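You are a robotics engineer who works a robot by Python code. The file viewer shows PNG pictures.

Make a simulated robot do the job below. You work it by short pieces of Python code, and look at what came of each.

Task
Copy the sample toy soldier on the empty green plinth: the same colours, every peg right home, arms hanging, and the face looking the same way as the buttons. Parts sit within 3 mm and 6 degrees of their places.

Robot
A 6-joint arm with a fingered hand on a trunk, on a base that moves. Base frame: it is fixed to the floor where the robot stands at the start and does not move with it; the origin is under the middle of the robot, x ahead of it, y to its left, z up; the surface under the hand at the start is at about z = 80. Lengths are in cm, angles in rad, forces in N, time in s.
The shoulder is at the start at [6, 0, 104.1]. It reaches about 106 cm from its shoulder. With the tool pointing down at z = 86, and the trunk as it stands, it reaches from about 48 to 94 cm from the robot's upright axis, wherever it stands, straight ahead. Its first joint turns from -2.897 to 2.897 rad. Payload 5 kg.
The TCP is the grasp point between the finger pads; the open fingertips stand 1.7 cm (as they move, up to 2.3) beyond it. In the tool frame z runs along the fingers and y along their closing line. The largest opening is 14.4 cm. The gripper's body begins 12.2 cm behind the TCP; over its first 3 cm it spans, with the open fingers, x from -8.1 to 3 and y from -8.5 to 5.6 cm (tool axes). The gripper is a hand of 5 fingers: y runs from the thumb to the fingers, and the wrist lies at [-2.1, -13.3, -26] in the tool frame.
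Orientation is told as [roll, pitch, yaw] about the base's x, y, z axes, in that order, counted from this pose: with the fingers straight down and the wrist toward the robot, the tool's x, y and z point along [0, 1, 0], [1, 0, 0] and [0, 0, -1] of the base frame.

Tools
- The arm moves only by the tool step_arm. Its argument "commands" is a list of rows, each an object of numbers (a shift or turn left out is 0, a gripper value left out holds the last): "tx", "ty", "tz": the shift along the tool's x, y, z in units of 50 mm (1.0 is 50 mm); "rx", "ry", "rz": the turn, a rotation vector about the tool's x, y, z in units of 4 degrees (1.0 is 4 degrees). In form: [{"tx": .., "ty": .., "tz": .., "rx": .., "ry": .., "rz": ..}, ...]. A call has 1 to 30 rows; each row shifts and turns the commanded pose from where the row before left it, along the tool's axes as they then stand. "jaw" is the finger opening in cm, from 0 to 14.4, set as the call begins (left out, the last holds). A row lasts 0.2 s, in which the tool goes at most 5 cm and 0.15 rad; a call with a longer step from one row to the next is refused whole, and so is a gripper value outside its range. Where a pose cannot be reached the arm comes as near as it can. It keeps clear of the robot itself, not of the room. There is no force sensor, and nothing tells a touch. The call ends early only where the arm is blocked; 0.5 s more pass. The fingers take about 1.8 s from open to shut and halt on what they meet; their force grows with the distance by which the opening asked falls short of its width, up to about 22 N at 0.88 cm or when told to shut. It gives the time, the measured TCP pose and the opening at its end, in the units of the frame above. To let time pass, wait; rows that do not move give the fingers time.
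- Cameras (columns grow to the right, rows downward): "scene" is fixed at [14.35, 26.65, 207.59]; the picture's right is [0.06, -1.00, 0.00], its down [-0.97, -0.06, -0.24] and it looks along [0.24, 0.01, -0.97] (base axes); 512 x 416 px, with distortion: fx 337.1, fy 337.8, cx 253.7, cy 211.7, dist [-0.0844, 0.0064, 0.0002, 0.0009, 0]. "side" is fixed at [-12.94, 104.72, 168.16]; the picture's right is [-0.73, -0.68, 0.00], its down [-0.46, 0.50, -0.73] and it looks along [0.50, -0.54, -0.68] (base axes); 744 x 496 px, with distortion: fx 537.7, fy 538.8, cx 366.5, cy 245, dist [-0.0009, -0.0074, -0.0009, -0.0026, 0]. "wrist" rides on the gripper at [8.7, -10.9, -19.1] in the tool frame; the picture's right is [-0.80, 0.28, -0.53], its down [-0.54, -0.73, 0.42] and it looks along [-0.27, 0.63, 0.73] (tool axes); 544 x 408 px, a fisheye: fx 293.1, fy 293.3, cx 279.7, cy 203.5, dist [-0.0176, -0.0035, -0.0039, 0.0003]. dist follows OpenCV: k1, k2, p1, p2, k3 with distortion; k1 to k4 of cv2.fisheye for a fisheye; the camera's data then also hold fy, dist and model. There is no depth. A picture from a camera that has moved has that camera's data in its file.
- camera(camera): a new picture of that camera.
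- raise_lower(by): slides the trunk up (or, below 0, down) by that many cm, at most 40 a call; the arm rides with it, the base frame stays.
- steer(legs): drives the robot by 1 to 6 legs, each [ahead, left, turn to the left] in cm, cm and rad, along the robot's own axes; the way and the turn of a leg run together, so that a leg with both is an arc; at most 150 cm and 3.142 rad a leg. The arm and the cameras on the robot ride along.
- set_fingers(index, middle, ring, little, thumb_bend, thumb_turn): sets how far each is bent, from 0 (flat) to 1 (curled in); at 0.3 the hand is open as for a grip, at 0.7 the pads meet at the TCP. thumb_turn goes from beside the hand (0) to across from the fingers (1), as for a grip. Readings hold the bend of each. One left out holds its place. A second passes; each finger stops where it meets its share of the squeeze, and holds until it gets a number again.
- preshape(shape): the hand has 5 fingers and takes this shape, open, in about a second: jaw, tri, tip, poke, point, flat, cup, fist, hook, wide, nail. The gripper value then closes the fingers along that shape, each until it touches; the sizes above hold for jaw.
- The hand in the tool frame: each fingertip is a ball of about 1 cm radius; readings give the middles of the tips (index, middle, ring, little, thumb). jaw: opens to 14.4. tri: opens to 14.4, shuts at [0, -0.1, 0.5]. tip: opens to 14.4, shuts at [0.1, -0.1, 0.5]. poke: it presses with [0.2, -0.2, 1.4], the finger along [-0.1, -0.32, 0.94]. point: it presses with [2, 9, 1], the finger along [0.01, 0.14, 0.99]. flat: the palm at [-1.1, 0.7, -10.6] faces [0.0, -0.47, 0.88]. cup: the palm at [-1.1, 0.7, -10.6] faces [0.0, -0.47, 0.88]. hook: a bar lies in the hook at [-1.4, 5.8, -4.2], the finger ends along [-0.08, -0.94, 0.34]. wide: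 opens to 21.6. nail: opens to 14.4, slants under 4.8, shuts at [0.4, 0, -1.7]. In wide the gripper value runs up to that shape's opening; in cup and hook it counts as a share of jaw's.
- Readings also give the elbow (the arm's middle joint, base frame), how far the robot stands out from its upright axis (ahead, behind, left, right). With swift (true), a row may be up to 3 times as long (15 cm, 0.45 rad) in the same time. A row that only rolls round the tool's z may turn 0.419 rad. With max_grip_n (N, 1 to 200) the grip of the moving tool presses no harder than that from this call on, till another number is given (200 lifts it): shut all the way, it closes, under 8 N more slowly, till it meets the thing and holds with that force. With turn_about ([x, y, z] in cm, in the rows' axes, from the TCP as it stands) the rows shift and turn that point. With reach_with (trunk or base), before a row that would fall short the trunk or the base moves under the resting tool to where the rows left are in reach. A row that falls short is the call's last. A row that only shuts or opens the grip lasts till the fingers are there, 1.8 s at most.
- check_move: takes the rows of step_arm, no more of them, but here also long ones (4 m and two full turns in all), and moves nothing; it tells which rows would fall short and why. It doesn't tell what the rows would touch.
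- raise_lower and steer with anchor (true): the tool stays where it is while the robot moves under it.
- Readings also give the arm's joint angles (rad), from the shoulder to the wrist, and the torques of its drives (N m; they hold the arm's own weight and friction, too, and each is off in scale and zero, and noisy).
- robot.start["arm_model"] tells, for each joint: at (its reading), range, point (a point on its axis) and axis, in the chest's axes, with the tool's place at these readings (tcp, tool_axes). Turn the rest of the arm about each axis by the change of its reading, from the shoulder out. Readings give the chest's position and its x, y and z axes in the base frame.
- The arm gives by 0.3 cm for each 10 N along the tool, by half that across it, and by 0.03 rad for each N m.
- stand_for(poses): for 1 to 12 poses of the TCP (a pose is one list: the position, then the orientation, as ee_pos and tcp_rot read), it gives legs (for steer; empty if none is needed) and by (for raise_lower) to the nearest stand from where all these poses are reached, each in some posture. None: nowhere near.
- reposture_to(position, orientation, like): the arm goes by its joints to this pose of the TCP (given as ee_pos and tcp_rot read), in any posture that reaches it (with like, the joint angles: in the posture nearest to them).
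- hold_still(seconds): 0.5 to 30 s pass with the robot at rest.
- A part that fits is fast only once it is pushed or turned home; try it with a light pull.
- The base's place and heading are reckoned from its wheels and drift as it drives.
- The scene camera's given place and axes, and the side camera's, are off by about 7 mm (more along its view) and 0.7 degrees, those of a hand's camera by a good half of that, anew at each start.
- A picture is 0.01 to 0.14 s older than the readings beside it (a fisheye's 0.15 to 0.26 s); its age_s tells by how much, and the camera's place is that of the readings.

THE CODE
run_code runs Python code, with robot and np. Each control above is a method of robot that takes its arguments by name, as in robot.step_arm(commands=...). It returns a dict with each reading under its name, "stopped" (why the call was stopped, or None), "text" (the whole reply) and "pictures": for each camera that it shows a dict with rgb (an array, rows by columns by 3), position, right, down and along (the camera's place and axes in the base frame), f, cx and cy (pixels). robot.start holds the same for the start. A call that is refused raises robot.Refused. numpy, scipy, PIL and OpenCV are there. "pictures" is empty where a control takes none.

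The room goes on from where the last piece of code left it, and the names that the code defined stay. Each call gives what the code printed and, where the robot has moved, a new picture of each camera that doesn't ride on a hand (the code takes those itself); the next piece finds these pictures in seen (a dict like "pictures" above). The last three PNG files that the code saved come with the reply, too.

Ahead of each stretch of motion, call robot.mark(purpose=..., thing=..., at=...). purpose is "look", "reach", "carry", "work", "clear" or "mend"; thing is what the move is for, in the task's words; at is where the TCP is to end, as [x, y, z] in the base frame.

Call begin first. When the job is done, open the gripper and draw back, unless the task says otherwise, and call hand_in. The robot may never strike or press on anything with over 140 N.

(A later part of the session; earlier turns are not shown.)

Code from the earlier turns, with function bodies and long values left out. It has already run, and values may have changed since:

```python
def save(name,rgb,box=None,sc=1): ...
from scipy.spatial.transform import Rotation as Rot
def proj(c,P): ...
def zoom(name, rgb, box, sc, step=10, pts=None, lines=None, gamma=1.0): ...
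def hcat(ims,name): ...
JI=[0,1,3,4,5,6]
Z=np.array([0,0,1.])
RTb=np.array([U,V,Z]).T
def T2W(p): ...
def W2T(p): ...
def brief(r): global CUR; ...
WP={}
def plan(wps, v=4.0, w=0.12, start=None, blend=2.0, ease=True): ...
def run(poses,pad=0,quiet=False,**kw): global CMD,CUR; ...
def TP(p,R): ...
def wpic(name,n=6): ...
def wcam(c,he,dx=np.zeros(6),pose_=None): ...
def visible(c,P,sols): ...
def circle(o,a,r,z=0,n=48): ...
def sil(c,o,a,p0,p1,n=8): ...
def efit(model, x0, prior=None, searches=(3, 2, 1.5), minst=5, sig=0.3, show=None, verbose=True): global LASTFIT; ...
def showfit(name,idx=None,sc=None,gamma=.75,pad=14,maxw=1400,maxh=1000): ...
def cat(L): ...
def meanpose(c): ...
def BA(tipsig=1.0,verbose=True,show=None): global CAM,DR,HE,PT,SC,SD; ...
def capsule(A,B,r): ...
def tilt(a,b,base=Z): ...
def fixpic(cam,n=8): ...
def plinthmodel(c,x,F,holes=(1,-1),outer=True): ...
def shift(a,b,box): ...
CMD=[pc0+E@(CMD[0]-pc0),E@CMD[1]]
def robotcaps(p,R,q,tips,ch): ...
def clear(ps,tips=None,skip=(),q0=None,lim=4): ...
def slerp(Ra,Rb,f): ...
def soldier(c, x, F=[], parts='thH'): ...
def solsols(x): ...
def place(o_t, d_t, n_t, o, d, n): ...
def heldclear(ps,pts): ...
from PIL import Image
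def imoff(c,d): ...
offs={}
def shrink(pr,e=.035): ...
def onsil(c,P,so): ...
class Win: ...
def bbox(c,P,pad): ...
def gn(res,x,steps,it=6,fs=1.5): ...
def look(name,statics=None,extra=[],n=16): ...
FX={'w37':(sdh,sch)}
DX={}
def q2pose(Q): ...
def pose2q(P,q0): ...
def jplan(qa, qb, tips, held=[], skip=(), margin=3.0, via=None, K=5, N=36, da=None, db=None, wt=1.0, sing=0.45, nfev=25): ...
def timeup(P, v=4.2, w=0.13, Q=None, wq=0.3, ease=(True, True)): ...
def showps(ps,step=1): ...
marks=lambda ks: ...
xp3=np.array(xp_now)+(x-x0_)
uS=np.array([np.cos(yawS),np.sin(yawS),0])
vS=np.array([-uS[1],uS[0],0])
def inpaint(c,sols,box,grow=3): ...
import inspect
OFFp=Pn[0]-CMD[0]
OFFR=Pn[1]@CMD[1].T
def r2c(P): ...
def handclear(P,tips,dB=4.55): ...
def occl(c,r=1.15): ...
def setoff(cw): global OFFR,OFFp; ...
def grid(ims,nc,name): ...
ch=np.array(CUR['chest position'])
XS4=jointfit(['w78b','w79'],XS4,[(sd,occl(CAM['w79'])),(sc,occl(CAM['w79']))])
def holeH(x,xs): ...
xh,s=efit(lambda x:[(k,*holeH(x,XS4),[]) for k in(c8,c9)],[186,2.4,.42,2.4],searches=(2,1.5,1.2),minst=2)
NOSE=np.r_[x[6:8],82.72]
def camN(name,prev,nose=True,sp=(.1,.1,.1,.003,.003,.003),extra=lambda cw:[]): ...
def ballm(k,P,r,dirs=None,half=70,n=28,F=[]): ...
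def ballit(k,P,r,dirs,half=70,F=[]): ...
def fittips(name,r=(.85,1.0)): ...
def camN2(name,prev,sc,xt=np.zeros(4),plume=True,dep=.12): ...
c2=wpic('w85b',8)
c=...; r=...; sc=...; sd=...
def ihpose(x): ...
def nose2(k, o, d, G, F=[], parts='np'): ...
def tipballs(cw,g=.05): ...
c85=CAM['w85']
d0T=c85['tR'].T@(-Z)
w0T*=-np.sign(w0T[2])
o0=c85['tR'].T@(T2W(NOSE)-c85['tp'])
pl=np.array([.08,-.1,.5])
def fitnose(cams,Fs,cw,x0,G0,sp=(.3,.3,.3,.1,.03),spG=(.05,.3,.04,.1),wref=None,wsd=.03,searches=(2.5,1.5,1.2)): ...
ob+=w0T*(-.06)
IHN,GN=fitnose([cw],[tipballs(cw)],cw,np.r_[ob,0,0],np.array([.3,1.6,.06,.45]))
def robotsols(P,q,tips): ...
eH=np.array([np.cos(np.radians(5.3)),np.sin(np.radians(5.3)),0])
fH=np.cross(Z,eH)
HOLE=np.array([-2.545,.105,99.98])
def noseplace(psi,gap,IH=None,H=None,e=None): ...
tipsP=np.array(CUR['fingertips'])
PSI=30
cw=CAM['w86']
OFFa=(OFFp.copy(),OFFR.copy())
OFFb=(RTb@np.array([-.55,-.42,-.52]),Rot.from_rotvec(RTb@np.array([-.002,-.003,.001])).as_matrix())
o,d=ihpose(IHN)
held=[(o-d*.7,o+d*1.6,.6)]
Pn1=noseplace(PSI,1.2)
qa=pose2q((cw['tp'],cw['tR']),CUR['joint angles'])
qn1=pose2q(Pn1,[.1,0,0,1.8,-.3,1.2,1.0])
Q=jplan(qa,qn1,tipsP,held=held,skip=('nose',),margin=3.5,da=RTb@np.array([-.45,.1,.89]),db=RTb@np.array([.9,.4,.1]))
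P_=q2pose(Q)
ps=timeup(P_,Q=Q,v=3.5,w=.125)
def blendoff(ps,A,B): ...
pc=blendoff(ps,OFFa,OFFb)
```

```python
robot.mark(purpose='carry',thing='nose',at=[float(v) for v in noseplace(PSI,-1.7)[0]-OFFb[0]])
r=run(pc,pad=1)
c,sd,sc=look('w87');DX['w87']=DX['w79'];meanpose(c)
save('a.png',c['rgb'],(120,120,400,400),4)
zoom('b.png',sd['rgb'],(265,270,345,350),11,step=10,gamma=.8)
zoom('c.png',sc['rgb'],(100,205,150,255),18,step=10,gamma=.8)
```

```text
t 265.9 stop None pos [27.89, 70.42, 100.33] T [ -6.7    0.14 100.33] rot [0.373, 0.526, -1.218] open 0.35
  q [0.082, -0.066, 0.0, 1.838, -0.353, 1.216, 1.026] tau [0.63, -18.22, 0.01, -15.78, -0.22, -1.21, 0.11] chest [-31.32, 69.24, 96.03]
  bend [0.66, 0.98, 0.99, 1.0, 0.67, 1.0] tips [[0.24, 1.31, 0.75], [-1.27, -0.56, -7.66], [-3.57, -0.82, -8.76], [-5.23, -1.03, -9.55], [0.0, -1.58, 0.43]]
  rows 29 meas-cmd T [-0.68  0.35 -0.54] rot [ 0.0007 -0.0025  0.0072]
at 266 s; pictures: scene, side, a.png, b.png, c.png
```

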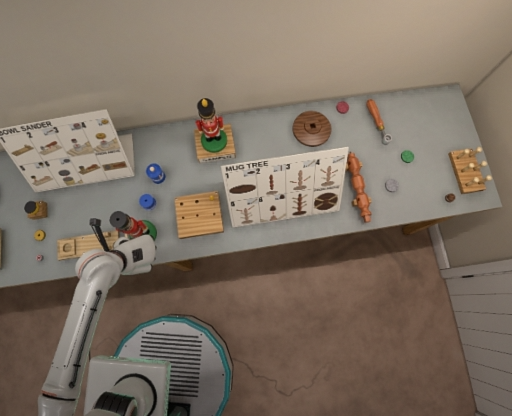

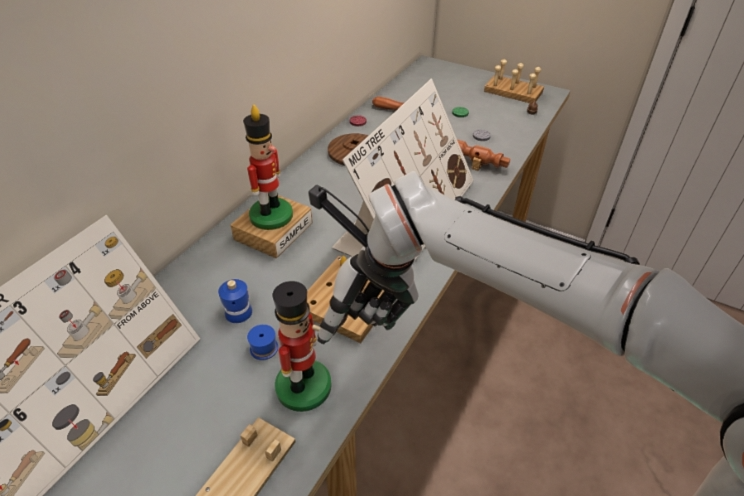

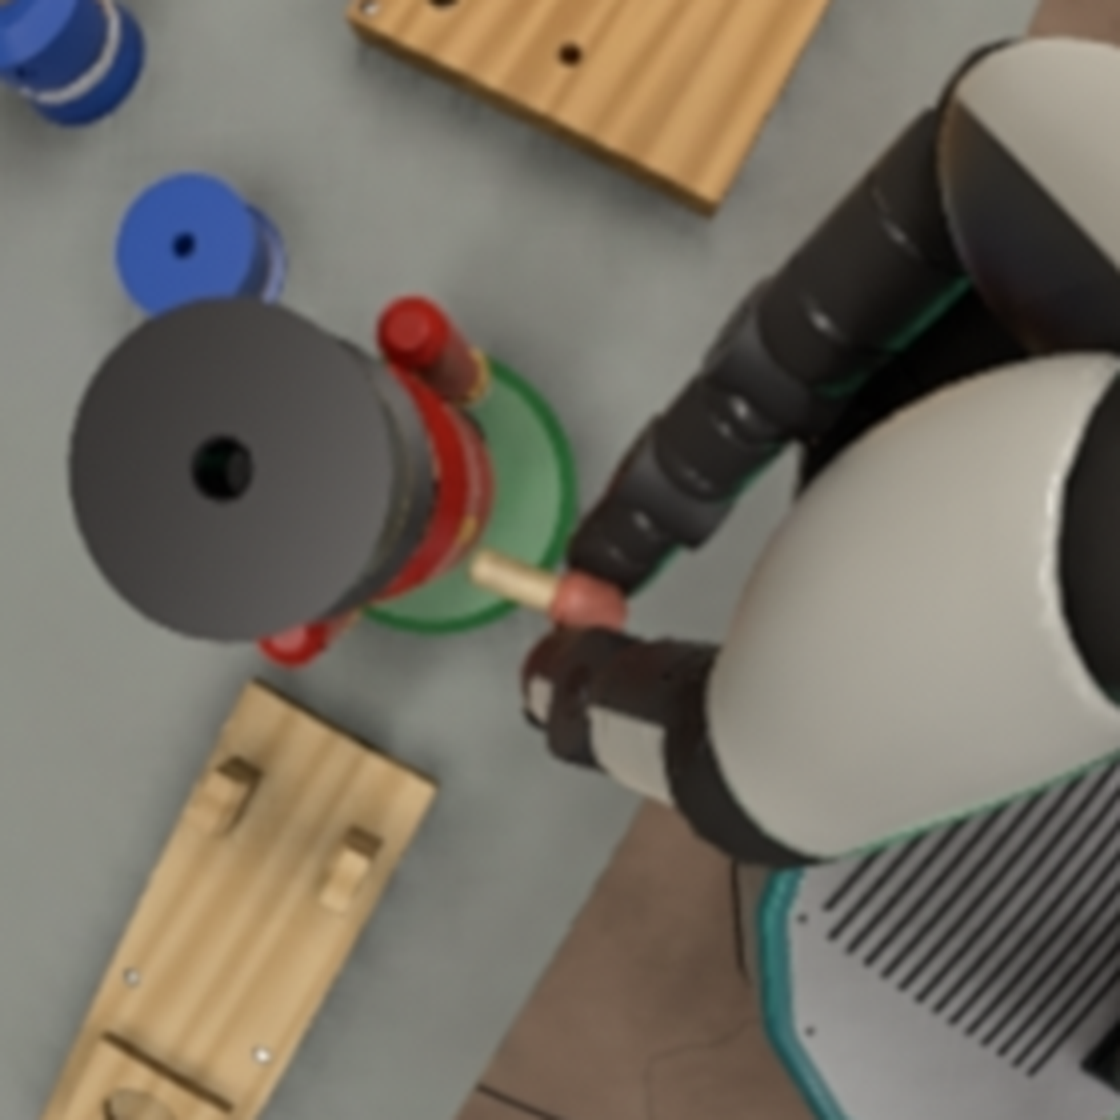

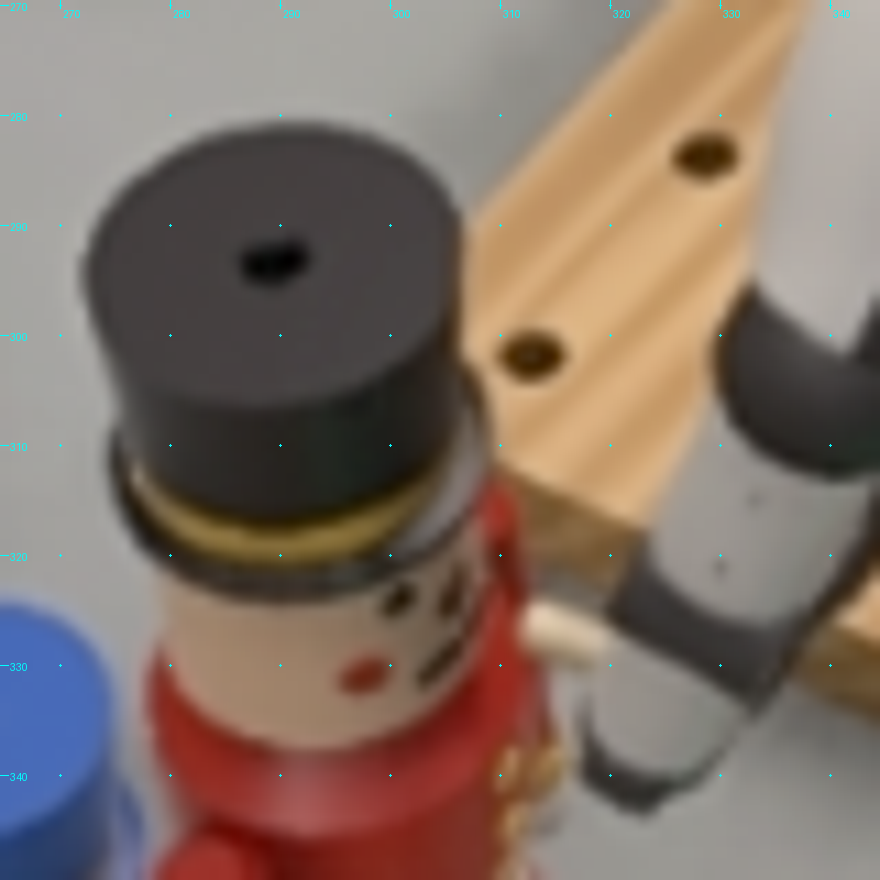

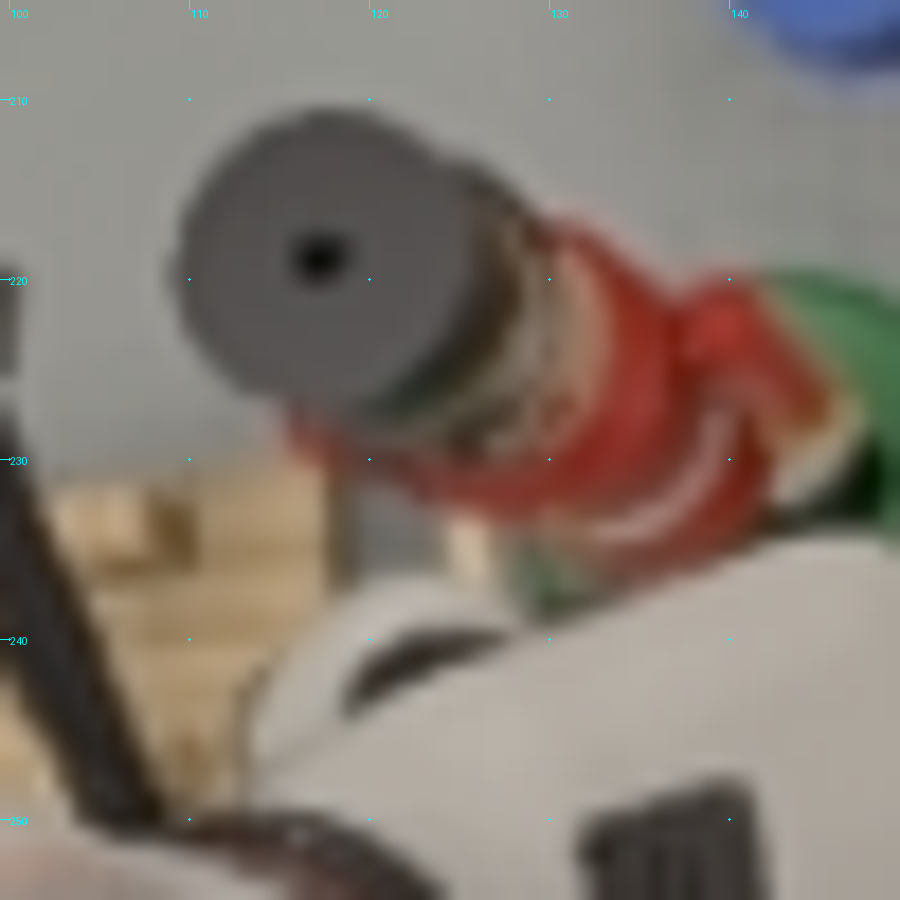

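```python
def camF(name,prev,xs=None,extra=lambda cw:[],sp=(.2,.2,.15,.003,.003,.003),ks=('rh1','rh2','ah1','ah2','bluepeg','bluehat'),free=False):
    c0=WP[name];meanpose(c0);x0=DX[prev];xs=XS4 if xs is None else xs
    arms=[capsule(T2W(xs[:3]+Z*6.3+vS*s*3.8),T2W(xs[:3]+Z*.2+vS*s*3.8-uS*(.7 if s<0 else 0)),1.1) for s in(1,-1)]
    def m(x):
        cw=wcam(c0,HE,x[:6]);F=occl(cw,1.05)+extra(cw)+arms;x2=xs.copy()
        if free: x2[3:5]+=x[6:8];x2[:2]+=(RTb.T@(tilt(*x2[3:5])-tilt(*xs[3:5])))[:2]*9.2
        S=solsols(x2);return soldier(cw,x2,F,'tH')+[marks(ks)(cw,F+S),plinthmodel(cw,xp3,F+S,holes=())]
    X0=np.r_[x0,0,0];x,s=efit(m,X0,prior=lambda x:(x-X0)/np.r_[sp,.01,.01]*2,searches=(4,2,1.5,1.2),minst=3);DX[name]=x[:6];cw=CAM[name]=wcam(c0,HE,x[:6])
    print(name,'TCP',W2T(cw['tp']).round(3),'-cmd',(RTb.T@(cw['tp']-c0['cmd'][0])).round(2));return cw
heldN=lambda cw:[capsule(cw['tp']+cw['tR']@(ihpose(IHN)[0]-d0T*.8),cw['tp']+cw['tR']@(ihpose(IHN)[0]+d0T*1.6),.7)]
cw=camF('w87','w79',extra=heldN);showfit('b.png',sc=3)
Fh=occl(cw,1.0)
def localoff(k,F,withhole=True):
    def m(x):
        kk=imoff(k,x);L=soldier(kk,XS4,F,'H')
        if withhole: L.append((kk,*holeH(xh,XS4),F))
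        return L
    x,s=efit(m,np.zeros(2),searches=(1.5,1.2),minst=2);return x
osd=localoff(sd,Fh+heldN(cw));osc=localoff(sc,Fh+heldN(cw),False);sdl=imoff(sd,osd);scl=imoff(sc,osc)
IH2,GN2=fitnose([cw,sdl,scl],[tipballs(cw),Fh,Fh],cw,IHN,np.array([.34,1.7,.08,.44]),sp=(.3,.3,.3,.1,.1),wsd=.15,spG=(.05,.2,.02,.05));showfit('a.png',sc=14,pad=5)
def repN(cw,IH,G):
    o,d=ihpose(IH);tp=W2T(cw['tp']+cw['tR']@(o+d*G[1]))-HOLE;dd=RTb.T@cw['tR']@d
    print('peg tip rel hole: depth %.2f side %.2f up %.2f | yaw %.1f pitch %.1f'%(tp@eH,tp@fH,tp[2],np.degrees(dd@fH),np.degrees(dd[2])));return tp
_=repN(cw,IHN,GN);_=repN(cw,IH2,GN2)
```

```text
n 433 med|r| px 0.22 x [ 0.037 -0.717 -0.132  0.002  0.003 -0.002  0.     0.   ] sd [0.01  0.012 0.031 0.001 0.001 0.001 0.01  0.01 ]
w87 TCP [ -6.756  -0.522 100.181] -cmd [-0.74 -0.31 -0.69]
n 228 med|r| px 0.15 x [-0.06  -0.049] sd [0.07  0.072]
n 195 med|r| px 0.16 x [ 0.209 -0.103] sd [0.083 0.087]
in hand o [ 0.941 -0.242  0.571] w -0.209 tilts [-2.4  2.4] G [0.306 1.801 0.01  0.453] tip [ 2.654 -0.272  1.123] sd [0.033 0.035 0.057 0.022 0.036]
peg tip rel hole: depth -1.38 side 0.14 up -0.17 | yaw 0.2 pitch -0.1
peg tip rel hole: depth -1.38 side 0.15 up 0.27 | yaw 1.2 pitch 3.4
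at 266 s; pictures: b.png, a.png
```

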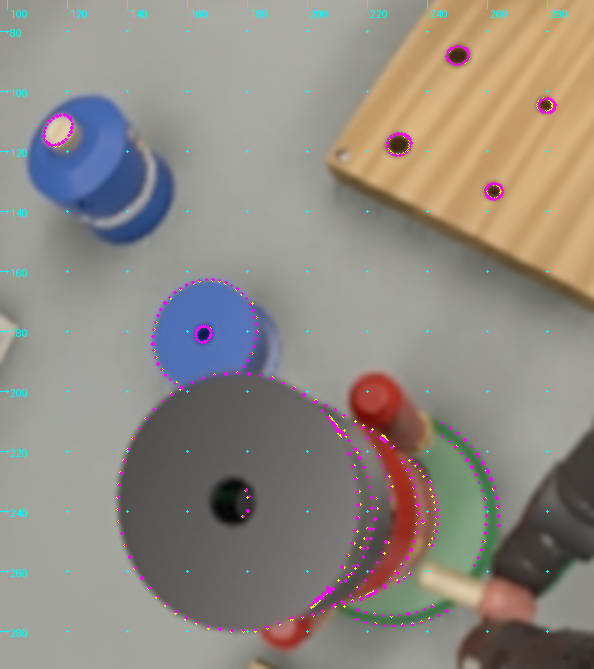

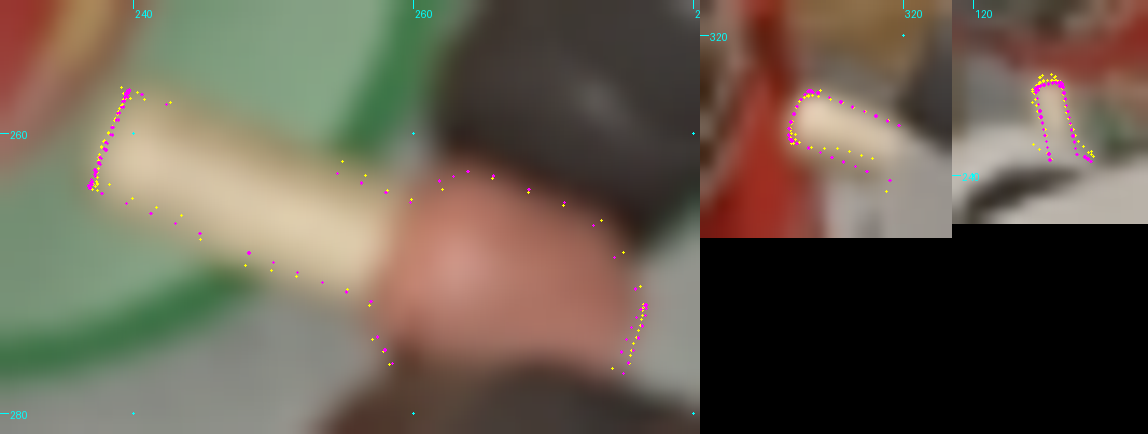

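```python
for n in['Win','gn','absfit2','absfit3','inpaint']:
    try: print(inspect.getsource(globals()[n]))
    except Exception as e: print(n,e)
sdA=imoff(fixpic('side',48),offs['sd']);scA=imoff(fixpic('scene',48),offs['sc'])
bgS=np.mean([FX[k][0]['rgb'].astype(float) for k in('w80','w81','w82','w83','w84','w85','w86')],0);bgC=np.mean([FX[k][1]['rgb'].astype(float) for k in('w80','w81','w82','w83','w84','w85','w86')],0)
def pegl(k,IH,r=.35,L=1.78):
    o,d=ihpose(IH);o=cw['tp']+cw['tR']@o;d=cw['tR']@d;P,_=sil(k,o,d,(r,0),(r,L),2);return [proj(k,circle(o,d,r,L,n=24)[0]),proj(k,P[:2]),proj(k,P[2:])]
bx=(304,317,326,337);S=sdA['rgb']
ims=[zoom(None,S,bx,20,step=4,gamma=.8),zoom(None,bgS.astype(np.uint8),bx,20,step=4,gamma=.8),zoom(None,np.clip(128+(S-bgS)*1.5,0,255).astype(np.uint8),bx,20,step=4),zoom(None,S,bx,20,step=4,gamma=.8,lines=pegl(sdl,IHN)),zoom(None,S,bx,20,step=4,gamma=.8,lines=pegl(sdl,IH2))]
grid(ims,3,'a.png')
bx=(116,226,136,242);S=scA['rgb']
ims=[zoom(None,S,bx,22,step=4,gamma=.8),zoom(None,bgC.astype(np.uint8),bx,22,step=4,gamma=.8),zoom(None,np.clip(128+(S-bgC)*1.5,0,255).astype(np.uint8),bx,22,step=4),zoom(None,S,bx,22,step=4,gamma=.8,lines=pegl(scl,IHN)),zoom(None,S,bx,22,step=4,gamma=.8,lines=pegl(scl,IH2))]
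grid(ims,3,'b.png')
```

```text
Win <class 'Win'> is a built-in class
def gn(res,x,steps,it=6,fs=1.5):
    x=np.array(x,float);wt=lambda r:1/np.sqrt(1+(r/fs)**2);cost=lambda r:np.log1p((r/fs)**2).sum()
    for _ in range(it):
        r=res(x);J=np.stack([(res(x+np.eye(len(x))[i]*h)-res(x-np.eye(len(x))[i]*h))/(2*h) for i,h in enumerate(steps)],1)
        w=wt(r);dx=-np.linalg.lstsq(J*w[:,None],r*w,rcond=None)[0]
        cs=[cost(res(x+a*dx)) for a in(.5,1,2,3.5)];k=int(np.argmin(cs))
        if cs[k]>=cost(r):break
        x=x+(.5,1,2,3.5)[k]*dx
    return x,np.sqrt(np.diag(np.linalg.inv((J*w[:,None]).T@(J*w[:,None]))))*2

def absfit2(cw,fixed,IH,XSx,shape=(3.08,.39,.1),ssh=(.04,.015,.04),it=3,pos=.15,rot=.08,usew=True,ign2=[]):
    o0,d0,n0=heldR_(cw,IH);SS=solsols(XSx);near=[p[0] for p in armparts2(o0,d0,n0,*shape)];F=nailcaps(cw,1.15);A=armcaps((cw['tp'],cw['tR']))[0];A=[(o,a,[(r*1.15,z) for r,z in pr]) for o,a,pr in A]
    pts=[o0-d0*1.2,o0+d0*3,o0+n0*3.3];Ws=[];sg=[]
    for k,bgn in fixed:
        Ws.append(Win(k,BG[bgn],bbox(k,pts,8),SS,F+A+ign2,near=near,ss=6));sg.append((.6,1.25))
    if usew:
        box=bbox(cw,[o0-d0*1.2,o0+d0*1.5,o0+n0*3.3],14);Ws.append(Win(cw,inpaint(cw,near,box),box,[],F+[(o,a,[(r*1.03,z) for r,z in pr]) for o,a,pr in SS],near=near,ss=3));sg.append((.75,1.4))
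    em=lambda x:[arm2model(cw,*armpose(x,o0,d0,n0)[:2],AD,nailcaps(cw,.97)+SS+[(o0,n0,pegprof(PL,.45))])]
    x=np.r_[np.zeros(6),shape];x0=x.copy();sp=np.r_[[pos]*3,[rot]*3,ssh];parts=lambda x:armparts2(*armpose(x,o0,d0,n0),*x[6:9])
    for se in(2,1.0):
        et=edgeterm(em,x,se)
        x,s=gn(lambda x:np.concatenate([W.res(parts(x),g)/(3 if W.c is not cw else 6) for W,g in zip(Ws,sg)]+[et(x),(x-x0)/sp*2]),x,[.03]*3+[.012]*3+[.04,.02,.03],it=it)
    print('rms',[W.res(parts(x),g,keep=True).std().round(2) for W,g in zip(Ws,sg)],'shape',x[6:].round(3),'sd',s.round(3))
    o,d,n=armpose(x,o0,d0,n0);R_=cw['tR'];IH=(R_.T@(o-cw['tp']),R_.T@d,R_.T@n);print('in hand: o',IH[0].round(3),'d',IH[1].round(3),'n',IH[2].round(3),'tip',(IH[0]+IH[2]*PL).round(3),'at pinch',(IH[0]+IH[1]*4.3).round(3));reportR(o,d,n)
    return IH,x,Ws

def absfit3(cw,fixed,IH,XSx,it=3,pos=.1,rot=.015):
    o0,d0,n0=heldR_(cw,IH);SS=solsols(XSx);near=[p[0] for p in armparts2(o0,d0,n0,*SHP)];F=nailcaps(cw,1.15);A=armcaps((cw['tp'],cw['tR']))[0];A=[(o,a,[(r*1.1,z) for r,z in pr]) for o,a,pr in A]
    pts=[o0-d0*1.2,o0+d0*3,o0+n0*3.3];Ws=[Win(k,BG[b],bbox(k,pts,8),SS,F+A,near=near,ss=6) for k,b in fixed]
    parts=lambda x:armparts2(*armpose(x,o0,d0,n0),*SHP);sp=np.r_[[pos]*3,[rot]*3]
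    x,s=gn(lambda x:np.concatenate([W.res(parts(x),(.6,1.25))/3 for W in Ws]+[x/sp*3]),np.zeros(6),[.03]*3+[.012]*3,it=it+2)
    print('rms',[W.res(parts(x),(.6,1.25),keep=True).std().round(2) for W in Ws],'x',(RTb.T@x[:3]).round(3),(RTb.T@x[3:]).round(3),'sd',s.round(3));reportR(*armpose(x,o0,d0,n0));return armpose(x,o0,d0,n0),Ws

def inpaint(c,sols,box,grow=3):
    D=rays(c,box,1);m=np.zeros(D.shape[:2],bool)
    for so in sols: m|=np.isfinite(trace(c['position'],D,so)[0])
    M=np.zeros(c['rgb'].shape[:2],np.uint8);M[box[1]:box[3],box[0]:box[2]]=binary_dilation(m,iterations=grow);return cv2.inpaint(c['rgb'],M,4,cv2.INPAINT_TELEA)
at 266 s; pictures: a.png, b.png
```

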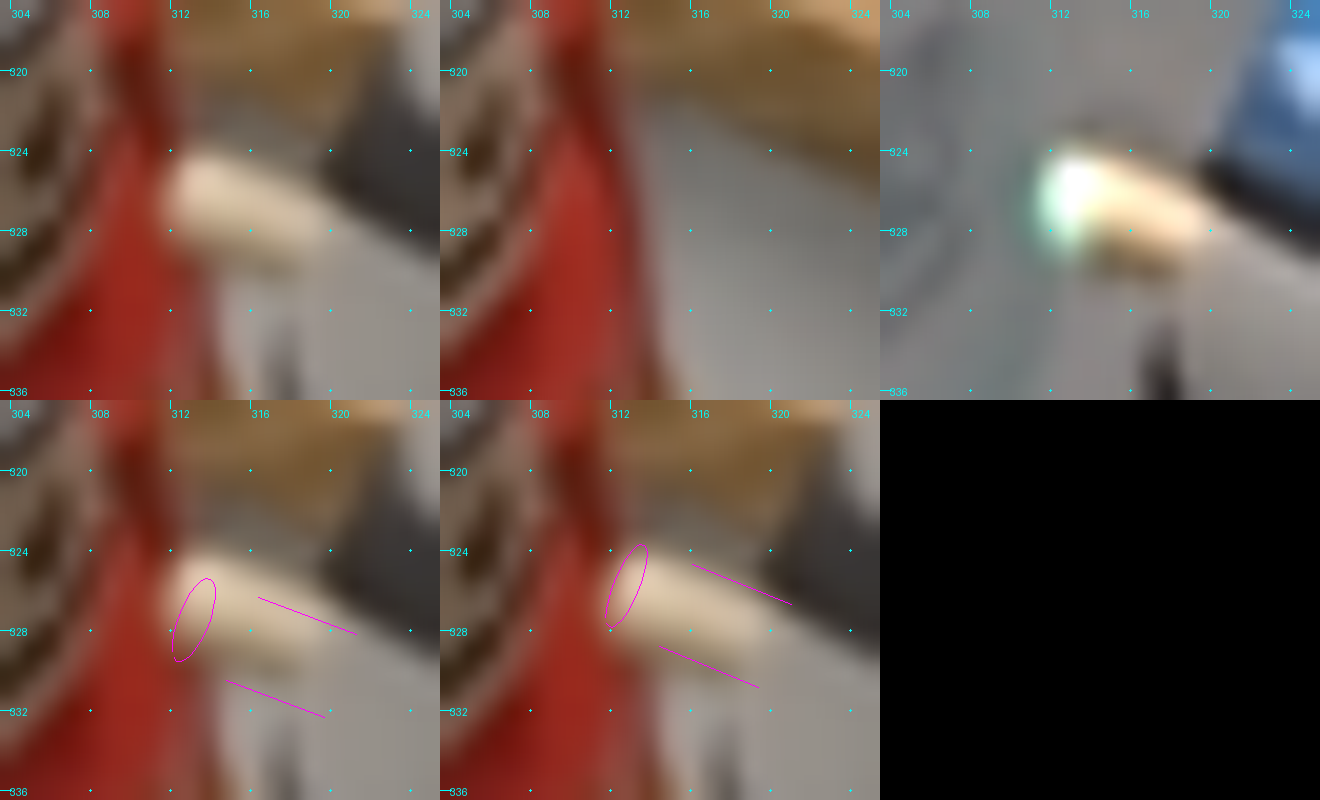

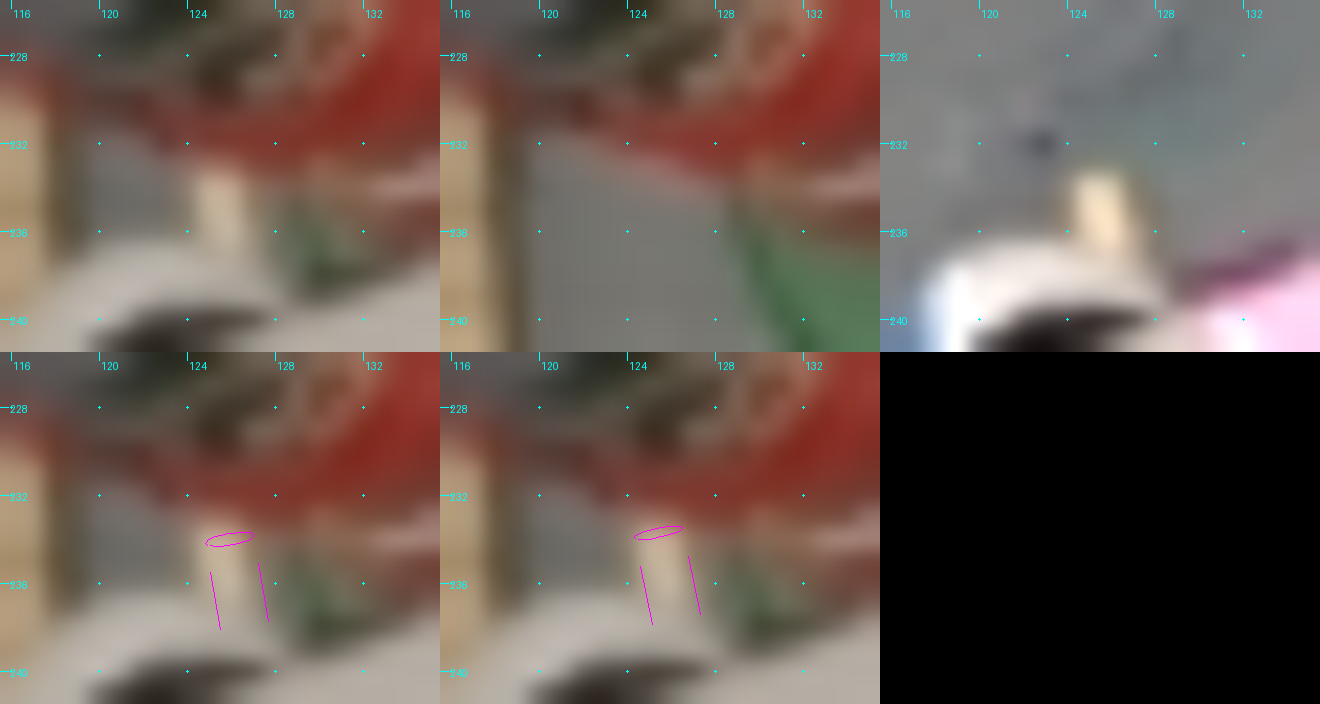

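```python
def noseparts(o,d,r,L,ch=.06): return [((o,d,[(0.02,-1.392),(.25,-1.39),(.63,-.85),(.62,-.22),(.42,0),(.02,.001)]),[0,0,0,0,0]),((o,d,[(r,0),(r,L-ch),(r-ch,L),(.02,L+.001)]),[1,1,1])]
def rfitN(cw,fixed,IH,G,sp=(.3,.3,.3,.06,.06),sg=(.02,.08),it=5,F=None,usew=True):
    o,d=ihpose(IH);o=cw['tp']+cw['tR']@o;d=cw['tR']@d;near=[noseparts(o,d,.4,G[1])[1][0]];Fh=occl(cw,1.0) if F is None else F;Ws=[];sgs=[];SS=solsols(XS4)
    for k,bg in fixed: Ws.append(Win(k,bg,bbox(k,[o,o+d*G[1]],8),SS,Fh,near=near,ss=6));sgs.append((.6,1.25))
    if usew:
        box=bbox(cw,[o-d*1.4,o+d*G[1]],12);nr=[p[0] for p in noseparts(o,d,.38,G[1])]
        Ws.append(Win(cw,inpaint(cw,nr,box,2),box,[],tipballs(cw,.12)+[(a,b,[(r_*1.02,z) for r_,z in pr]) for a,b,pr in SS[2:3]],near=nr,ss=3));sgs.append((.75,1.4))
    def parts(x):
        o,d=ihpose(x);return noseparts(cw['tp']+cw['tR']@o,cw['tR']@d,x[5],x[6])
    x0=np.r_[IH,G[:2]];S=np.r_[sp,sg]
    x,s=gn(lambda x:np.concatenate([W.res(parts(x),g)/(3 if W.c is not cw else 6) for W,g in zip(Ws,sgs)]+[(x-x0)/S*2]),x0,[.03]*3+[.015]*2+[.015,.03],it=it)
    print('rms',[W.res(parts(x),g,keep=True).std().round(2) for W,g in zip(Ws,sgs)],'o',x[:3].round(3),'w %.2f'%(x[:3]@w0T),'tilts',np.degrees(x[3:5]).round(1),'G',x[5:].round(3),'sd',s.round(3));repN(cw,x[:5],x[5:]);return x[:5],x[5:],Ws
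sdl=imoff(sdA,osd);scl=imoff(scA,osc)
def showW(Ws,name):
    rows=[]
    for W in Ws:
        k=max(4,min(20,400//W.I.shape[1]));ims=W.show(k);o=Image.new('RGB',(sum(i.width for i in ims),ims[0].height));x=0
        for i in ims:o.paste(i,(x,0));x+=i.width
        rows.append(o)
    o=Image.new('RGB',(max(r.width for r in rows),sum(r.height for r in rows)));y=0
    for r_ in rows:o.paste(r_,(0,y));y+=r_.height
    o.save(name)
IHm=(IHN+IH2)/2
a=rfitN(cw,[(sdl,bgS)],IHm,[.35,1.78]);a=rfitN(cw,[(scl,bgC)],IHm,[.35,1.78])
IH3,G3,Ws=rfitN(cw,[(sdl,bgS),(scl,bgC)],IHm,[.35,1.78]);showW(Ws,'a.png')
```

```text
rms [np.float64(3.11), np.float64(3.57)] o [ 1.039 -0.276  0.53 ] w -0.14 tilts [ 1.1 -5.2] G [0.371 1.749] sd [0.014 0.023 0.032 0.013 0.016 0.009 0.021]
peg tip rel hole: depth -1.36 side 0.17 up 0.09 | yaw 2.1 pitch -4.9
rms [np.float64(5.37), np.float64(3.53)] o [ 1.033 -0.277  0.526] w -0.14 tilts [ 1.6 -6.3] G [0.371 1.722] sd [0.035 0.044 0.081 0.014 0.023 0.013 0.039]
peg tip rel hole: depth -1.40 side 0.17 up 0.06 | yaw 2.1 pitch -6.1
rms [np.float64(3.26), np.float64(5.3), np.float64(3.57)] o [ 1.046 -0.312  0.477] w -0.09 tilts [ 1.6 -6.6] G [0.369 1.754] sd [0.013 0.022 0.035 0.013 0.018 0.009 0.02 ]
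peg tip rel hole: depth -1.37 side 0.18 up 0.11 | yaw 2.3 pitch -6.3
at 266 s; pictures: a.png
```

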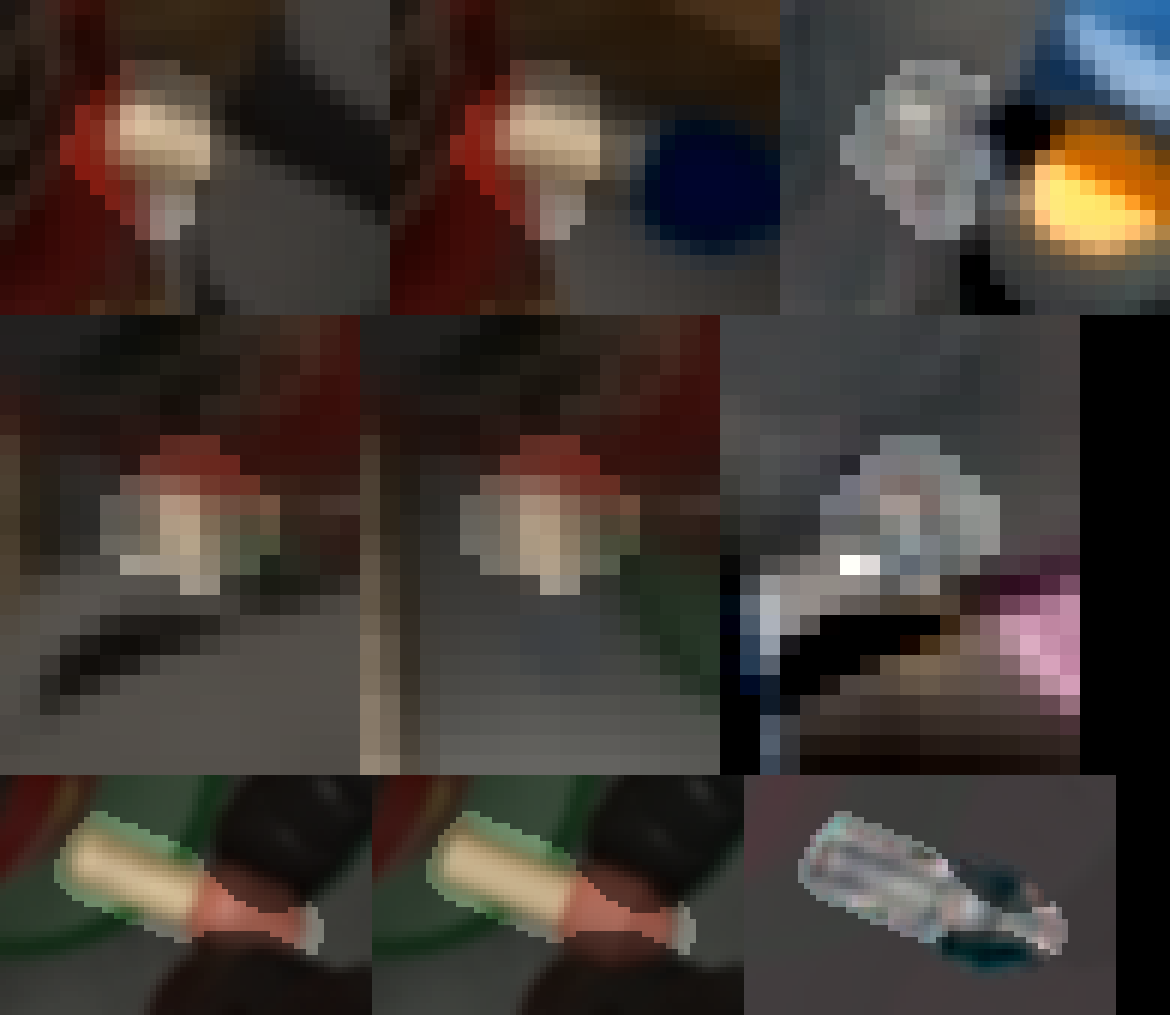

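```python
I0=IH3.copy();I0[3:]=0;I0[:3]+=w0T*(-.12)
IH3,G3,Ws=rfitN(cw,[(sdl,bgS),(scl,bgC)],I0,[.365,1.76],sp=(.3,.3,.3,.05,.012));showW(Ws,'a.png')
print('nose shift in hand since the rack',shift(WP['w86']['rgb'],WP['w87']['rgb'],(258,260,280,280)))
hcat([zoom(None,WP['w86']['rgb'],(232,248,284,288),13,step=10,gamma=.7,lines=pegl(cw,IH3,.365,1.76)),zoom(None,WP['w87']['rgb'],(232,248,284,288),13,step=10,gamma=.7,lines=pegl(cw,IH3,.365,1.76))],'b.png')
```

```text
rms [np.float64(3.05), np.float64(5.45), np.float64(3.51)] o [ 1.04  -0.283  0.524] w -0.13 tilts [ 1.  -5.4] G [0.368 1.756] sd [0.014 0.023 0.034 0.013 0.019 0.008 0.02 ]
peg tip rel hole: depth -1.36 side 0.18 up 0.09 | yaw 2.3 pitch -5.0
nose shift in hand since the rack (array([6.23, 2.77], dtype=float32), 0.515)
at 266 s; pictures: a.png, b.png
```

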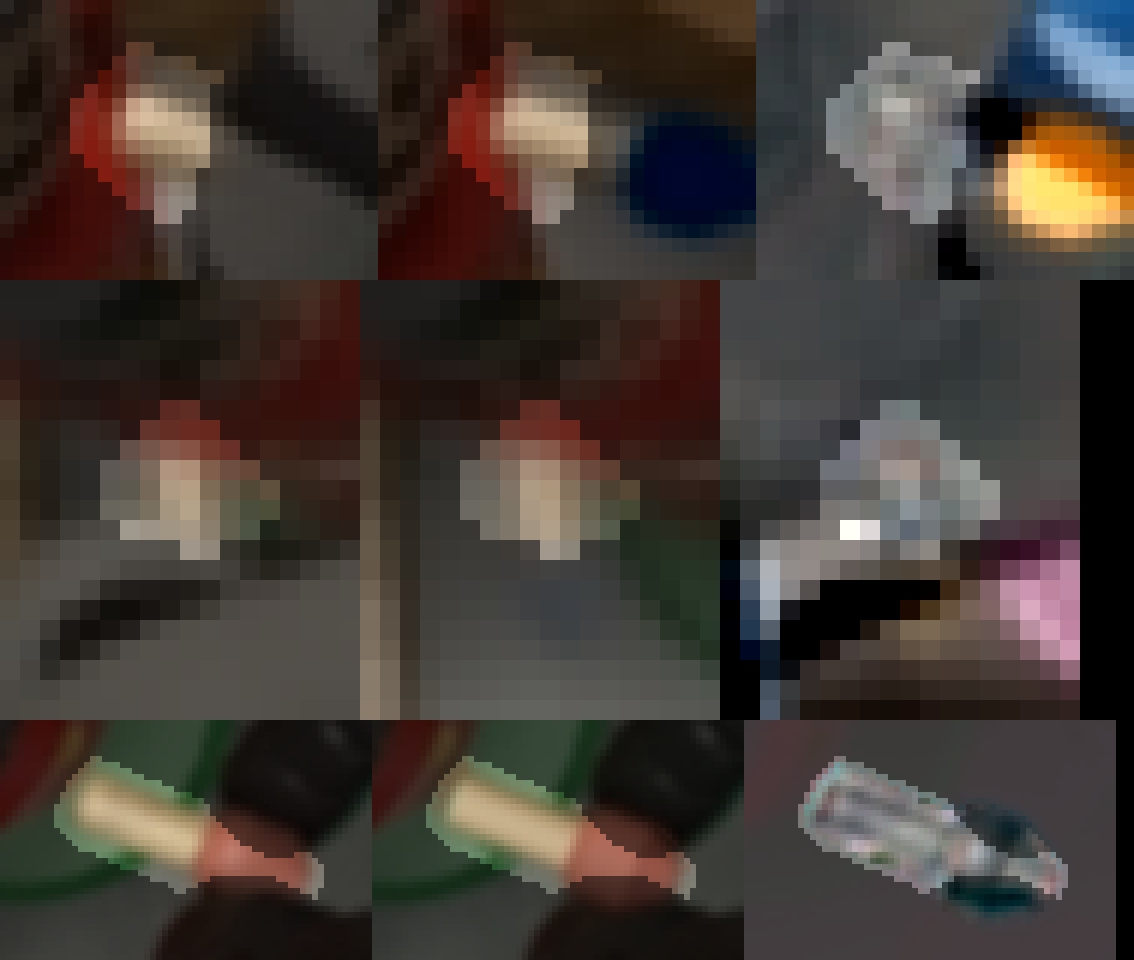

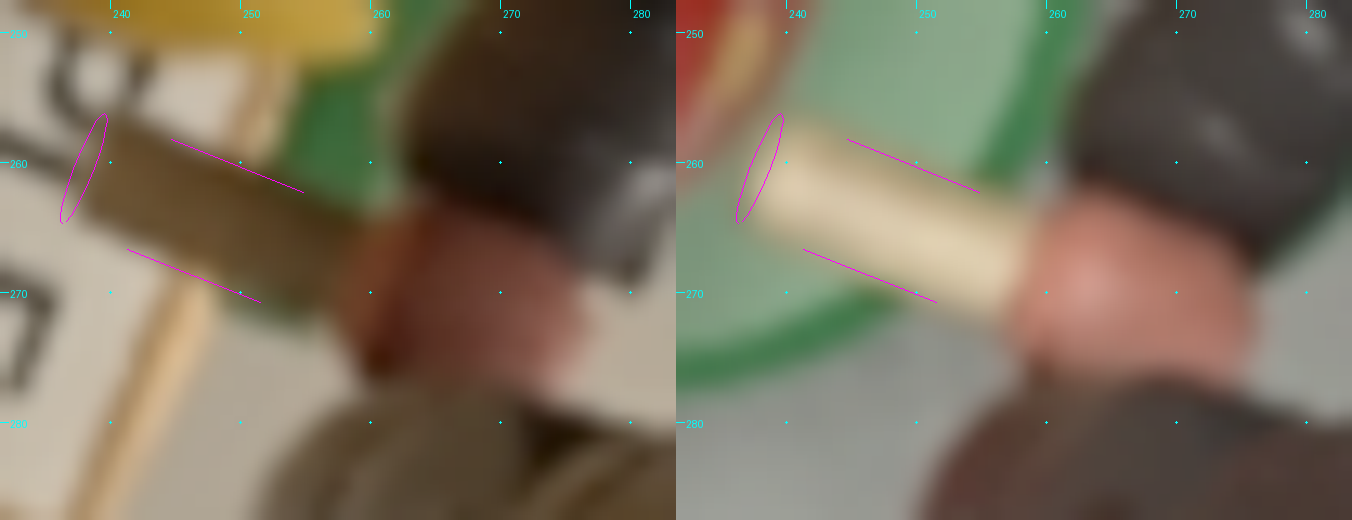

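```python
def rfitN2(cw,fixed,IH,G,it=4,usew=True,sp=(.3,.3,.3,.05),tw=None):
    o,d=ihpose(IH);o=cw['tp']+cw['tR']@o;d=cw['tR']@d;near=[noseparts(o,d,.4,G[1])[1][0]];Fh=occl(cw,1.08);Ws=[];sgs=[];SS=solsols(XS4);tw=IH[4] if tw is None else tw
    for k,bg in fixed: Ws.append(Win(k,bg,bbox(k,[o,o+d*G[1]],8),SS,Fh,near=near,ss=6));sgs.append((.6,1.25))
    if usew:
        box=bbox(cw,[o-d*1.4,o+d*G[1]],12);nr=[p[0] for p in noseparts(o,d,.38,G[1])]
        Ws.append(Win(cw,inpaint(cw,nr,box,2),box,[],tipballs(cw,.12)+[(a,b,[(r_*1.02,z) for r_,z in pr]) for a,b,pr in SS[2:3]],near=nr,ss=3));sgs.append((.75,1.4))
    def parts(x):
        o,d=ihpose(np.r_[x,tw]);return noseparts(cw['tp']+cw['tR']@o,cw['tR']@d,G[0],G[1])
    x0=np.array(IH[:4]);x,s=gn(lambda x:np.concatenate([W.res(parts(x),g)/(3 if W.c is not cw else 6) for W,g in zip(Ws,sgs)]+[(x-x0)/np.array(sp)*2]),x0,[.03]*3+[.015],it=it)
    print('rms',[W.res(parts(x),g,keep=True).std().round(2) for W,g in zip(Ws,sgs)],'o',x[:3].round(3),'w %.2f'%(x[:3]@w0T),'tilt',np.degrees(x[3]).round(1),'sd',s.round(3));repN(cw,np.r_[x,tw],G);return np.r_[x,tw],Ws
GN=np.array([.365,1.76]);I0=IH3.copy();I0[3]=-.005;I0[:3]-=w0T*.08
IHN,Ws=rfitN2(cw,[(sdl,bgS),(scl,bgC)],I0,GN,tw=-.025)
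setoff(cw)
Pt=noseplace(PSI,.42,IHN,HOLE+Z*.02);print('move',(RTb.T@(Pt[0]-cw['tp'])).round(2),(RTb.T@Rot.from_matrix(Pt[1]@cw['tR'].T).as_rotvec()).round(3))
r=run(plan([r2c(Pt)],v=.5,w=.02,ease=False),pad=1,quiet=True)
def viewN(name,prev,n=32):
    global c,sd,sc,cw,sdl,scl
    c,sd,sc=look(name,n=n);cw=camF(name,prev,extra=heldN,sp=(.08,.08,.05,.001,.001,.001));sdl=imoff(sd,osd);scl=imoff(sc,osc);repN(cw,IHN,GN)
    print('hat shift',shift(FX['w87'][0]['rgb'],sd['rgb'],(270,280,300,312))[0],shift(FX['w87'][1]['rgb'],sc['rgb'],(106,206,128,224))[0])
    hcat([zoom(None,c['rgb'],(215,235,285,295),11,step=10,gamma=.7),zoom(None,sd['rgb'],(294,312,326,342),22,step=4,gamma=.8)],'a.png')
viewN('w88','w87')
I2,Ws=rfitN2(cw,[(sdl,bgS),(scl,bgC)],IHN,GN);showW(Ws,'b.png')
```

```text
rms [np.float64(2.69), np.float64(2.74), np.float64(3.74)] o [ 1.017 -0.246  0.617] w -0.23 tilt -0.8 sd [0.009 0.017 0.018 0.009]
peg tip rel hole: depth -1.33 side 0.18 up 0.13 | yaw 1.8 pitch -0.7
real-cmd [-0.74 -0.31 -0.69] [ 0.0029 -0.0008  0.0044]
move [ 0.9  -0.   -0.14] [-0.004 -0.012 -0.031]
  rows 3 meas-cmd T [-0.63  0.33 -0.61] rot [ 0.0008 -0.0027  0.0038]
n 388 med|r| px 0.18 x [ 0.071 -0.758 -0.13   0.002  0.003 -0.002  0.     0.   ] sd [0.01  0.01  0.025 0.001 0.001 0.001 0.01  0.01 ]
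w88 TCP [ -5.761  -0.539 100.094] -cmd [-0.65 -0.32 -0.63]
peg tip rel hole: depth -0.33 side -0.03 up 0.08 | yaw -0.2 pitch 0.1
hat shift [-0. -0.] [-0.01  0.  ]
rms [np.float64(2.56), np.float64(3.99), np.float64(4.07)] o [ 1.02  -0.232  0.614] w -0.22 tilt -1.1 sd [0.01  0.017 0.016 0.01 ]
peg tip rel hole: depth -0.33 side -0.04 up 0.08 | yaw 0.1 pitch 0.2
at 267 s; pictures: scene, side, a.png, b.png
```

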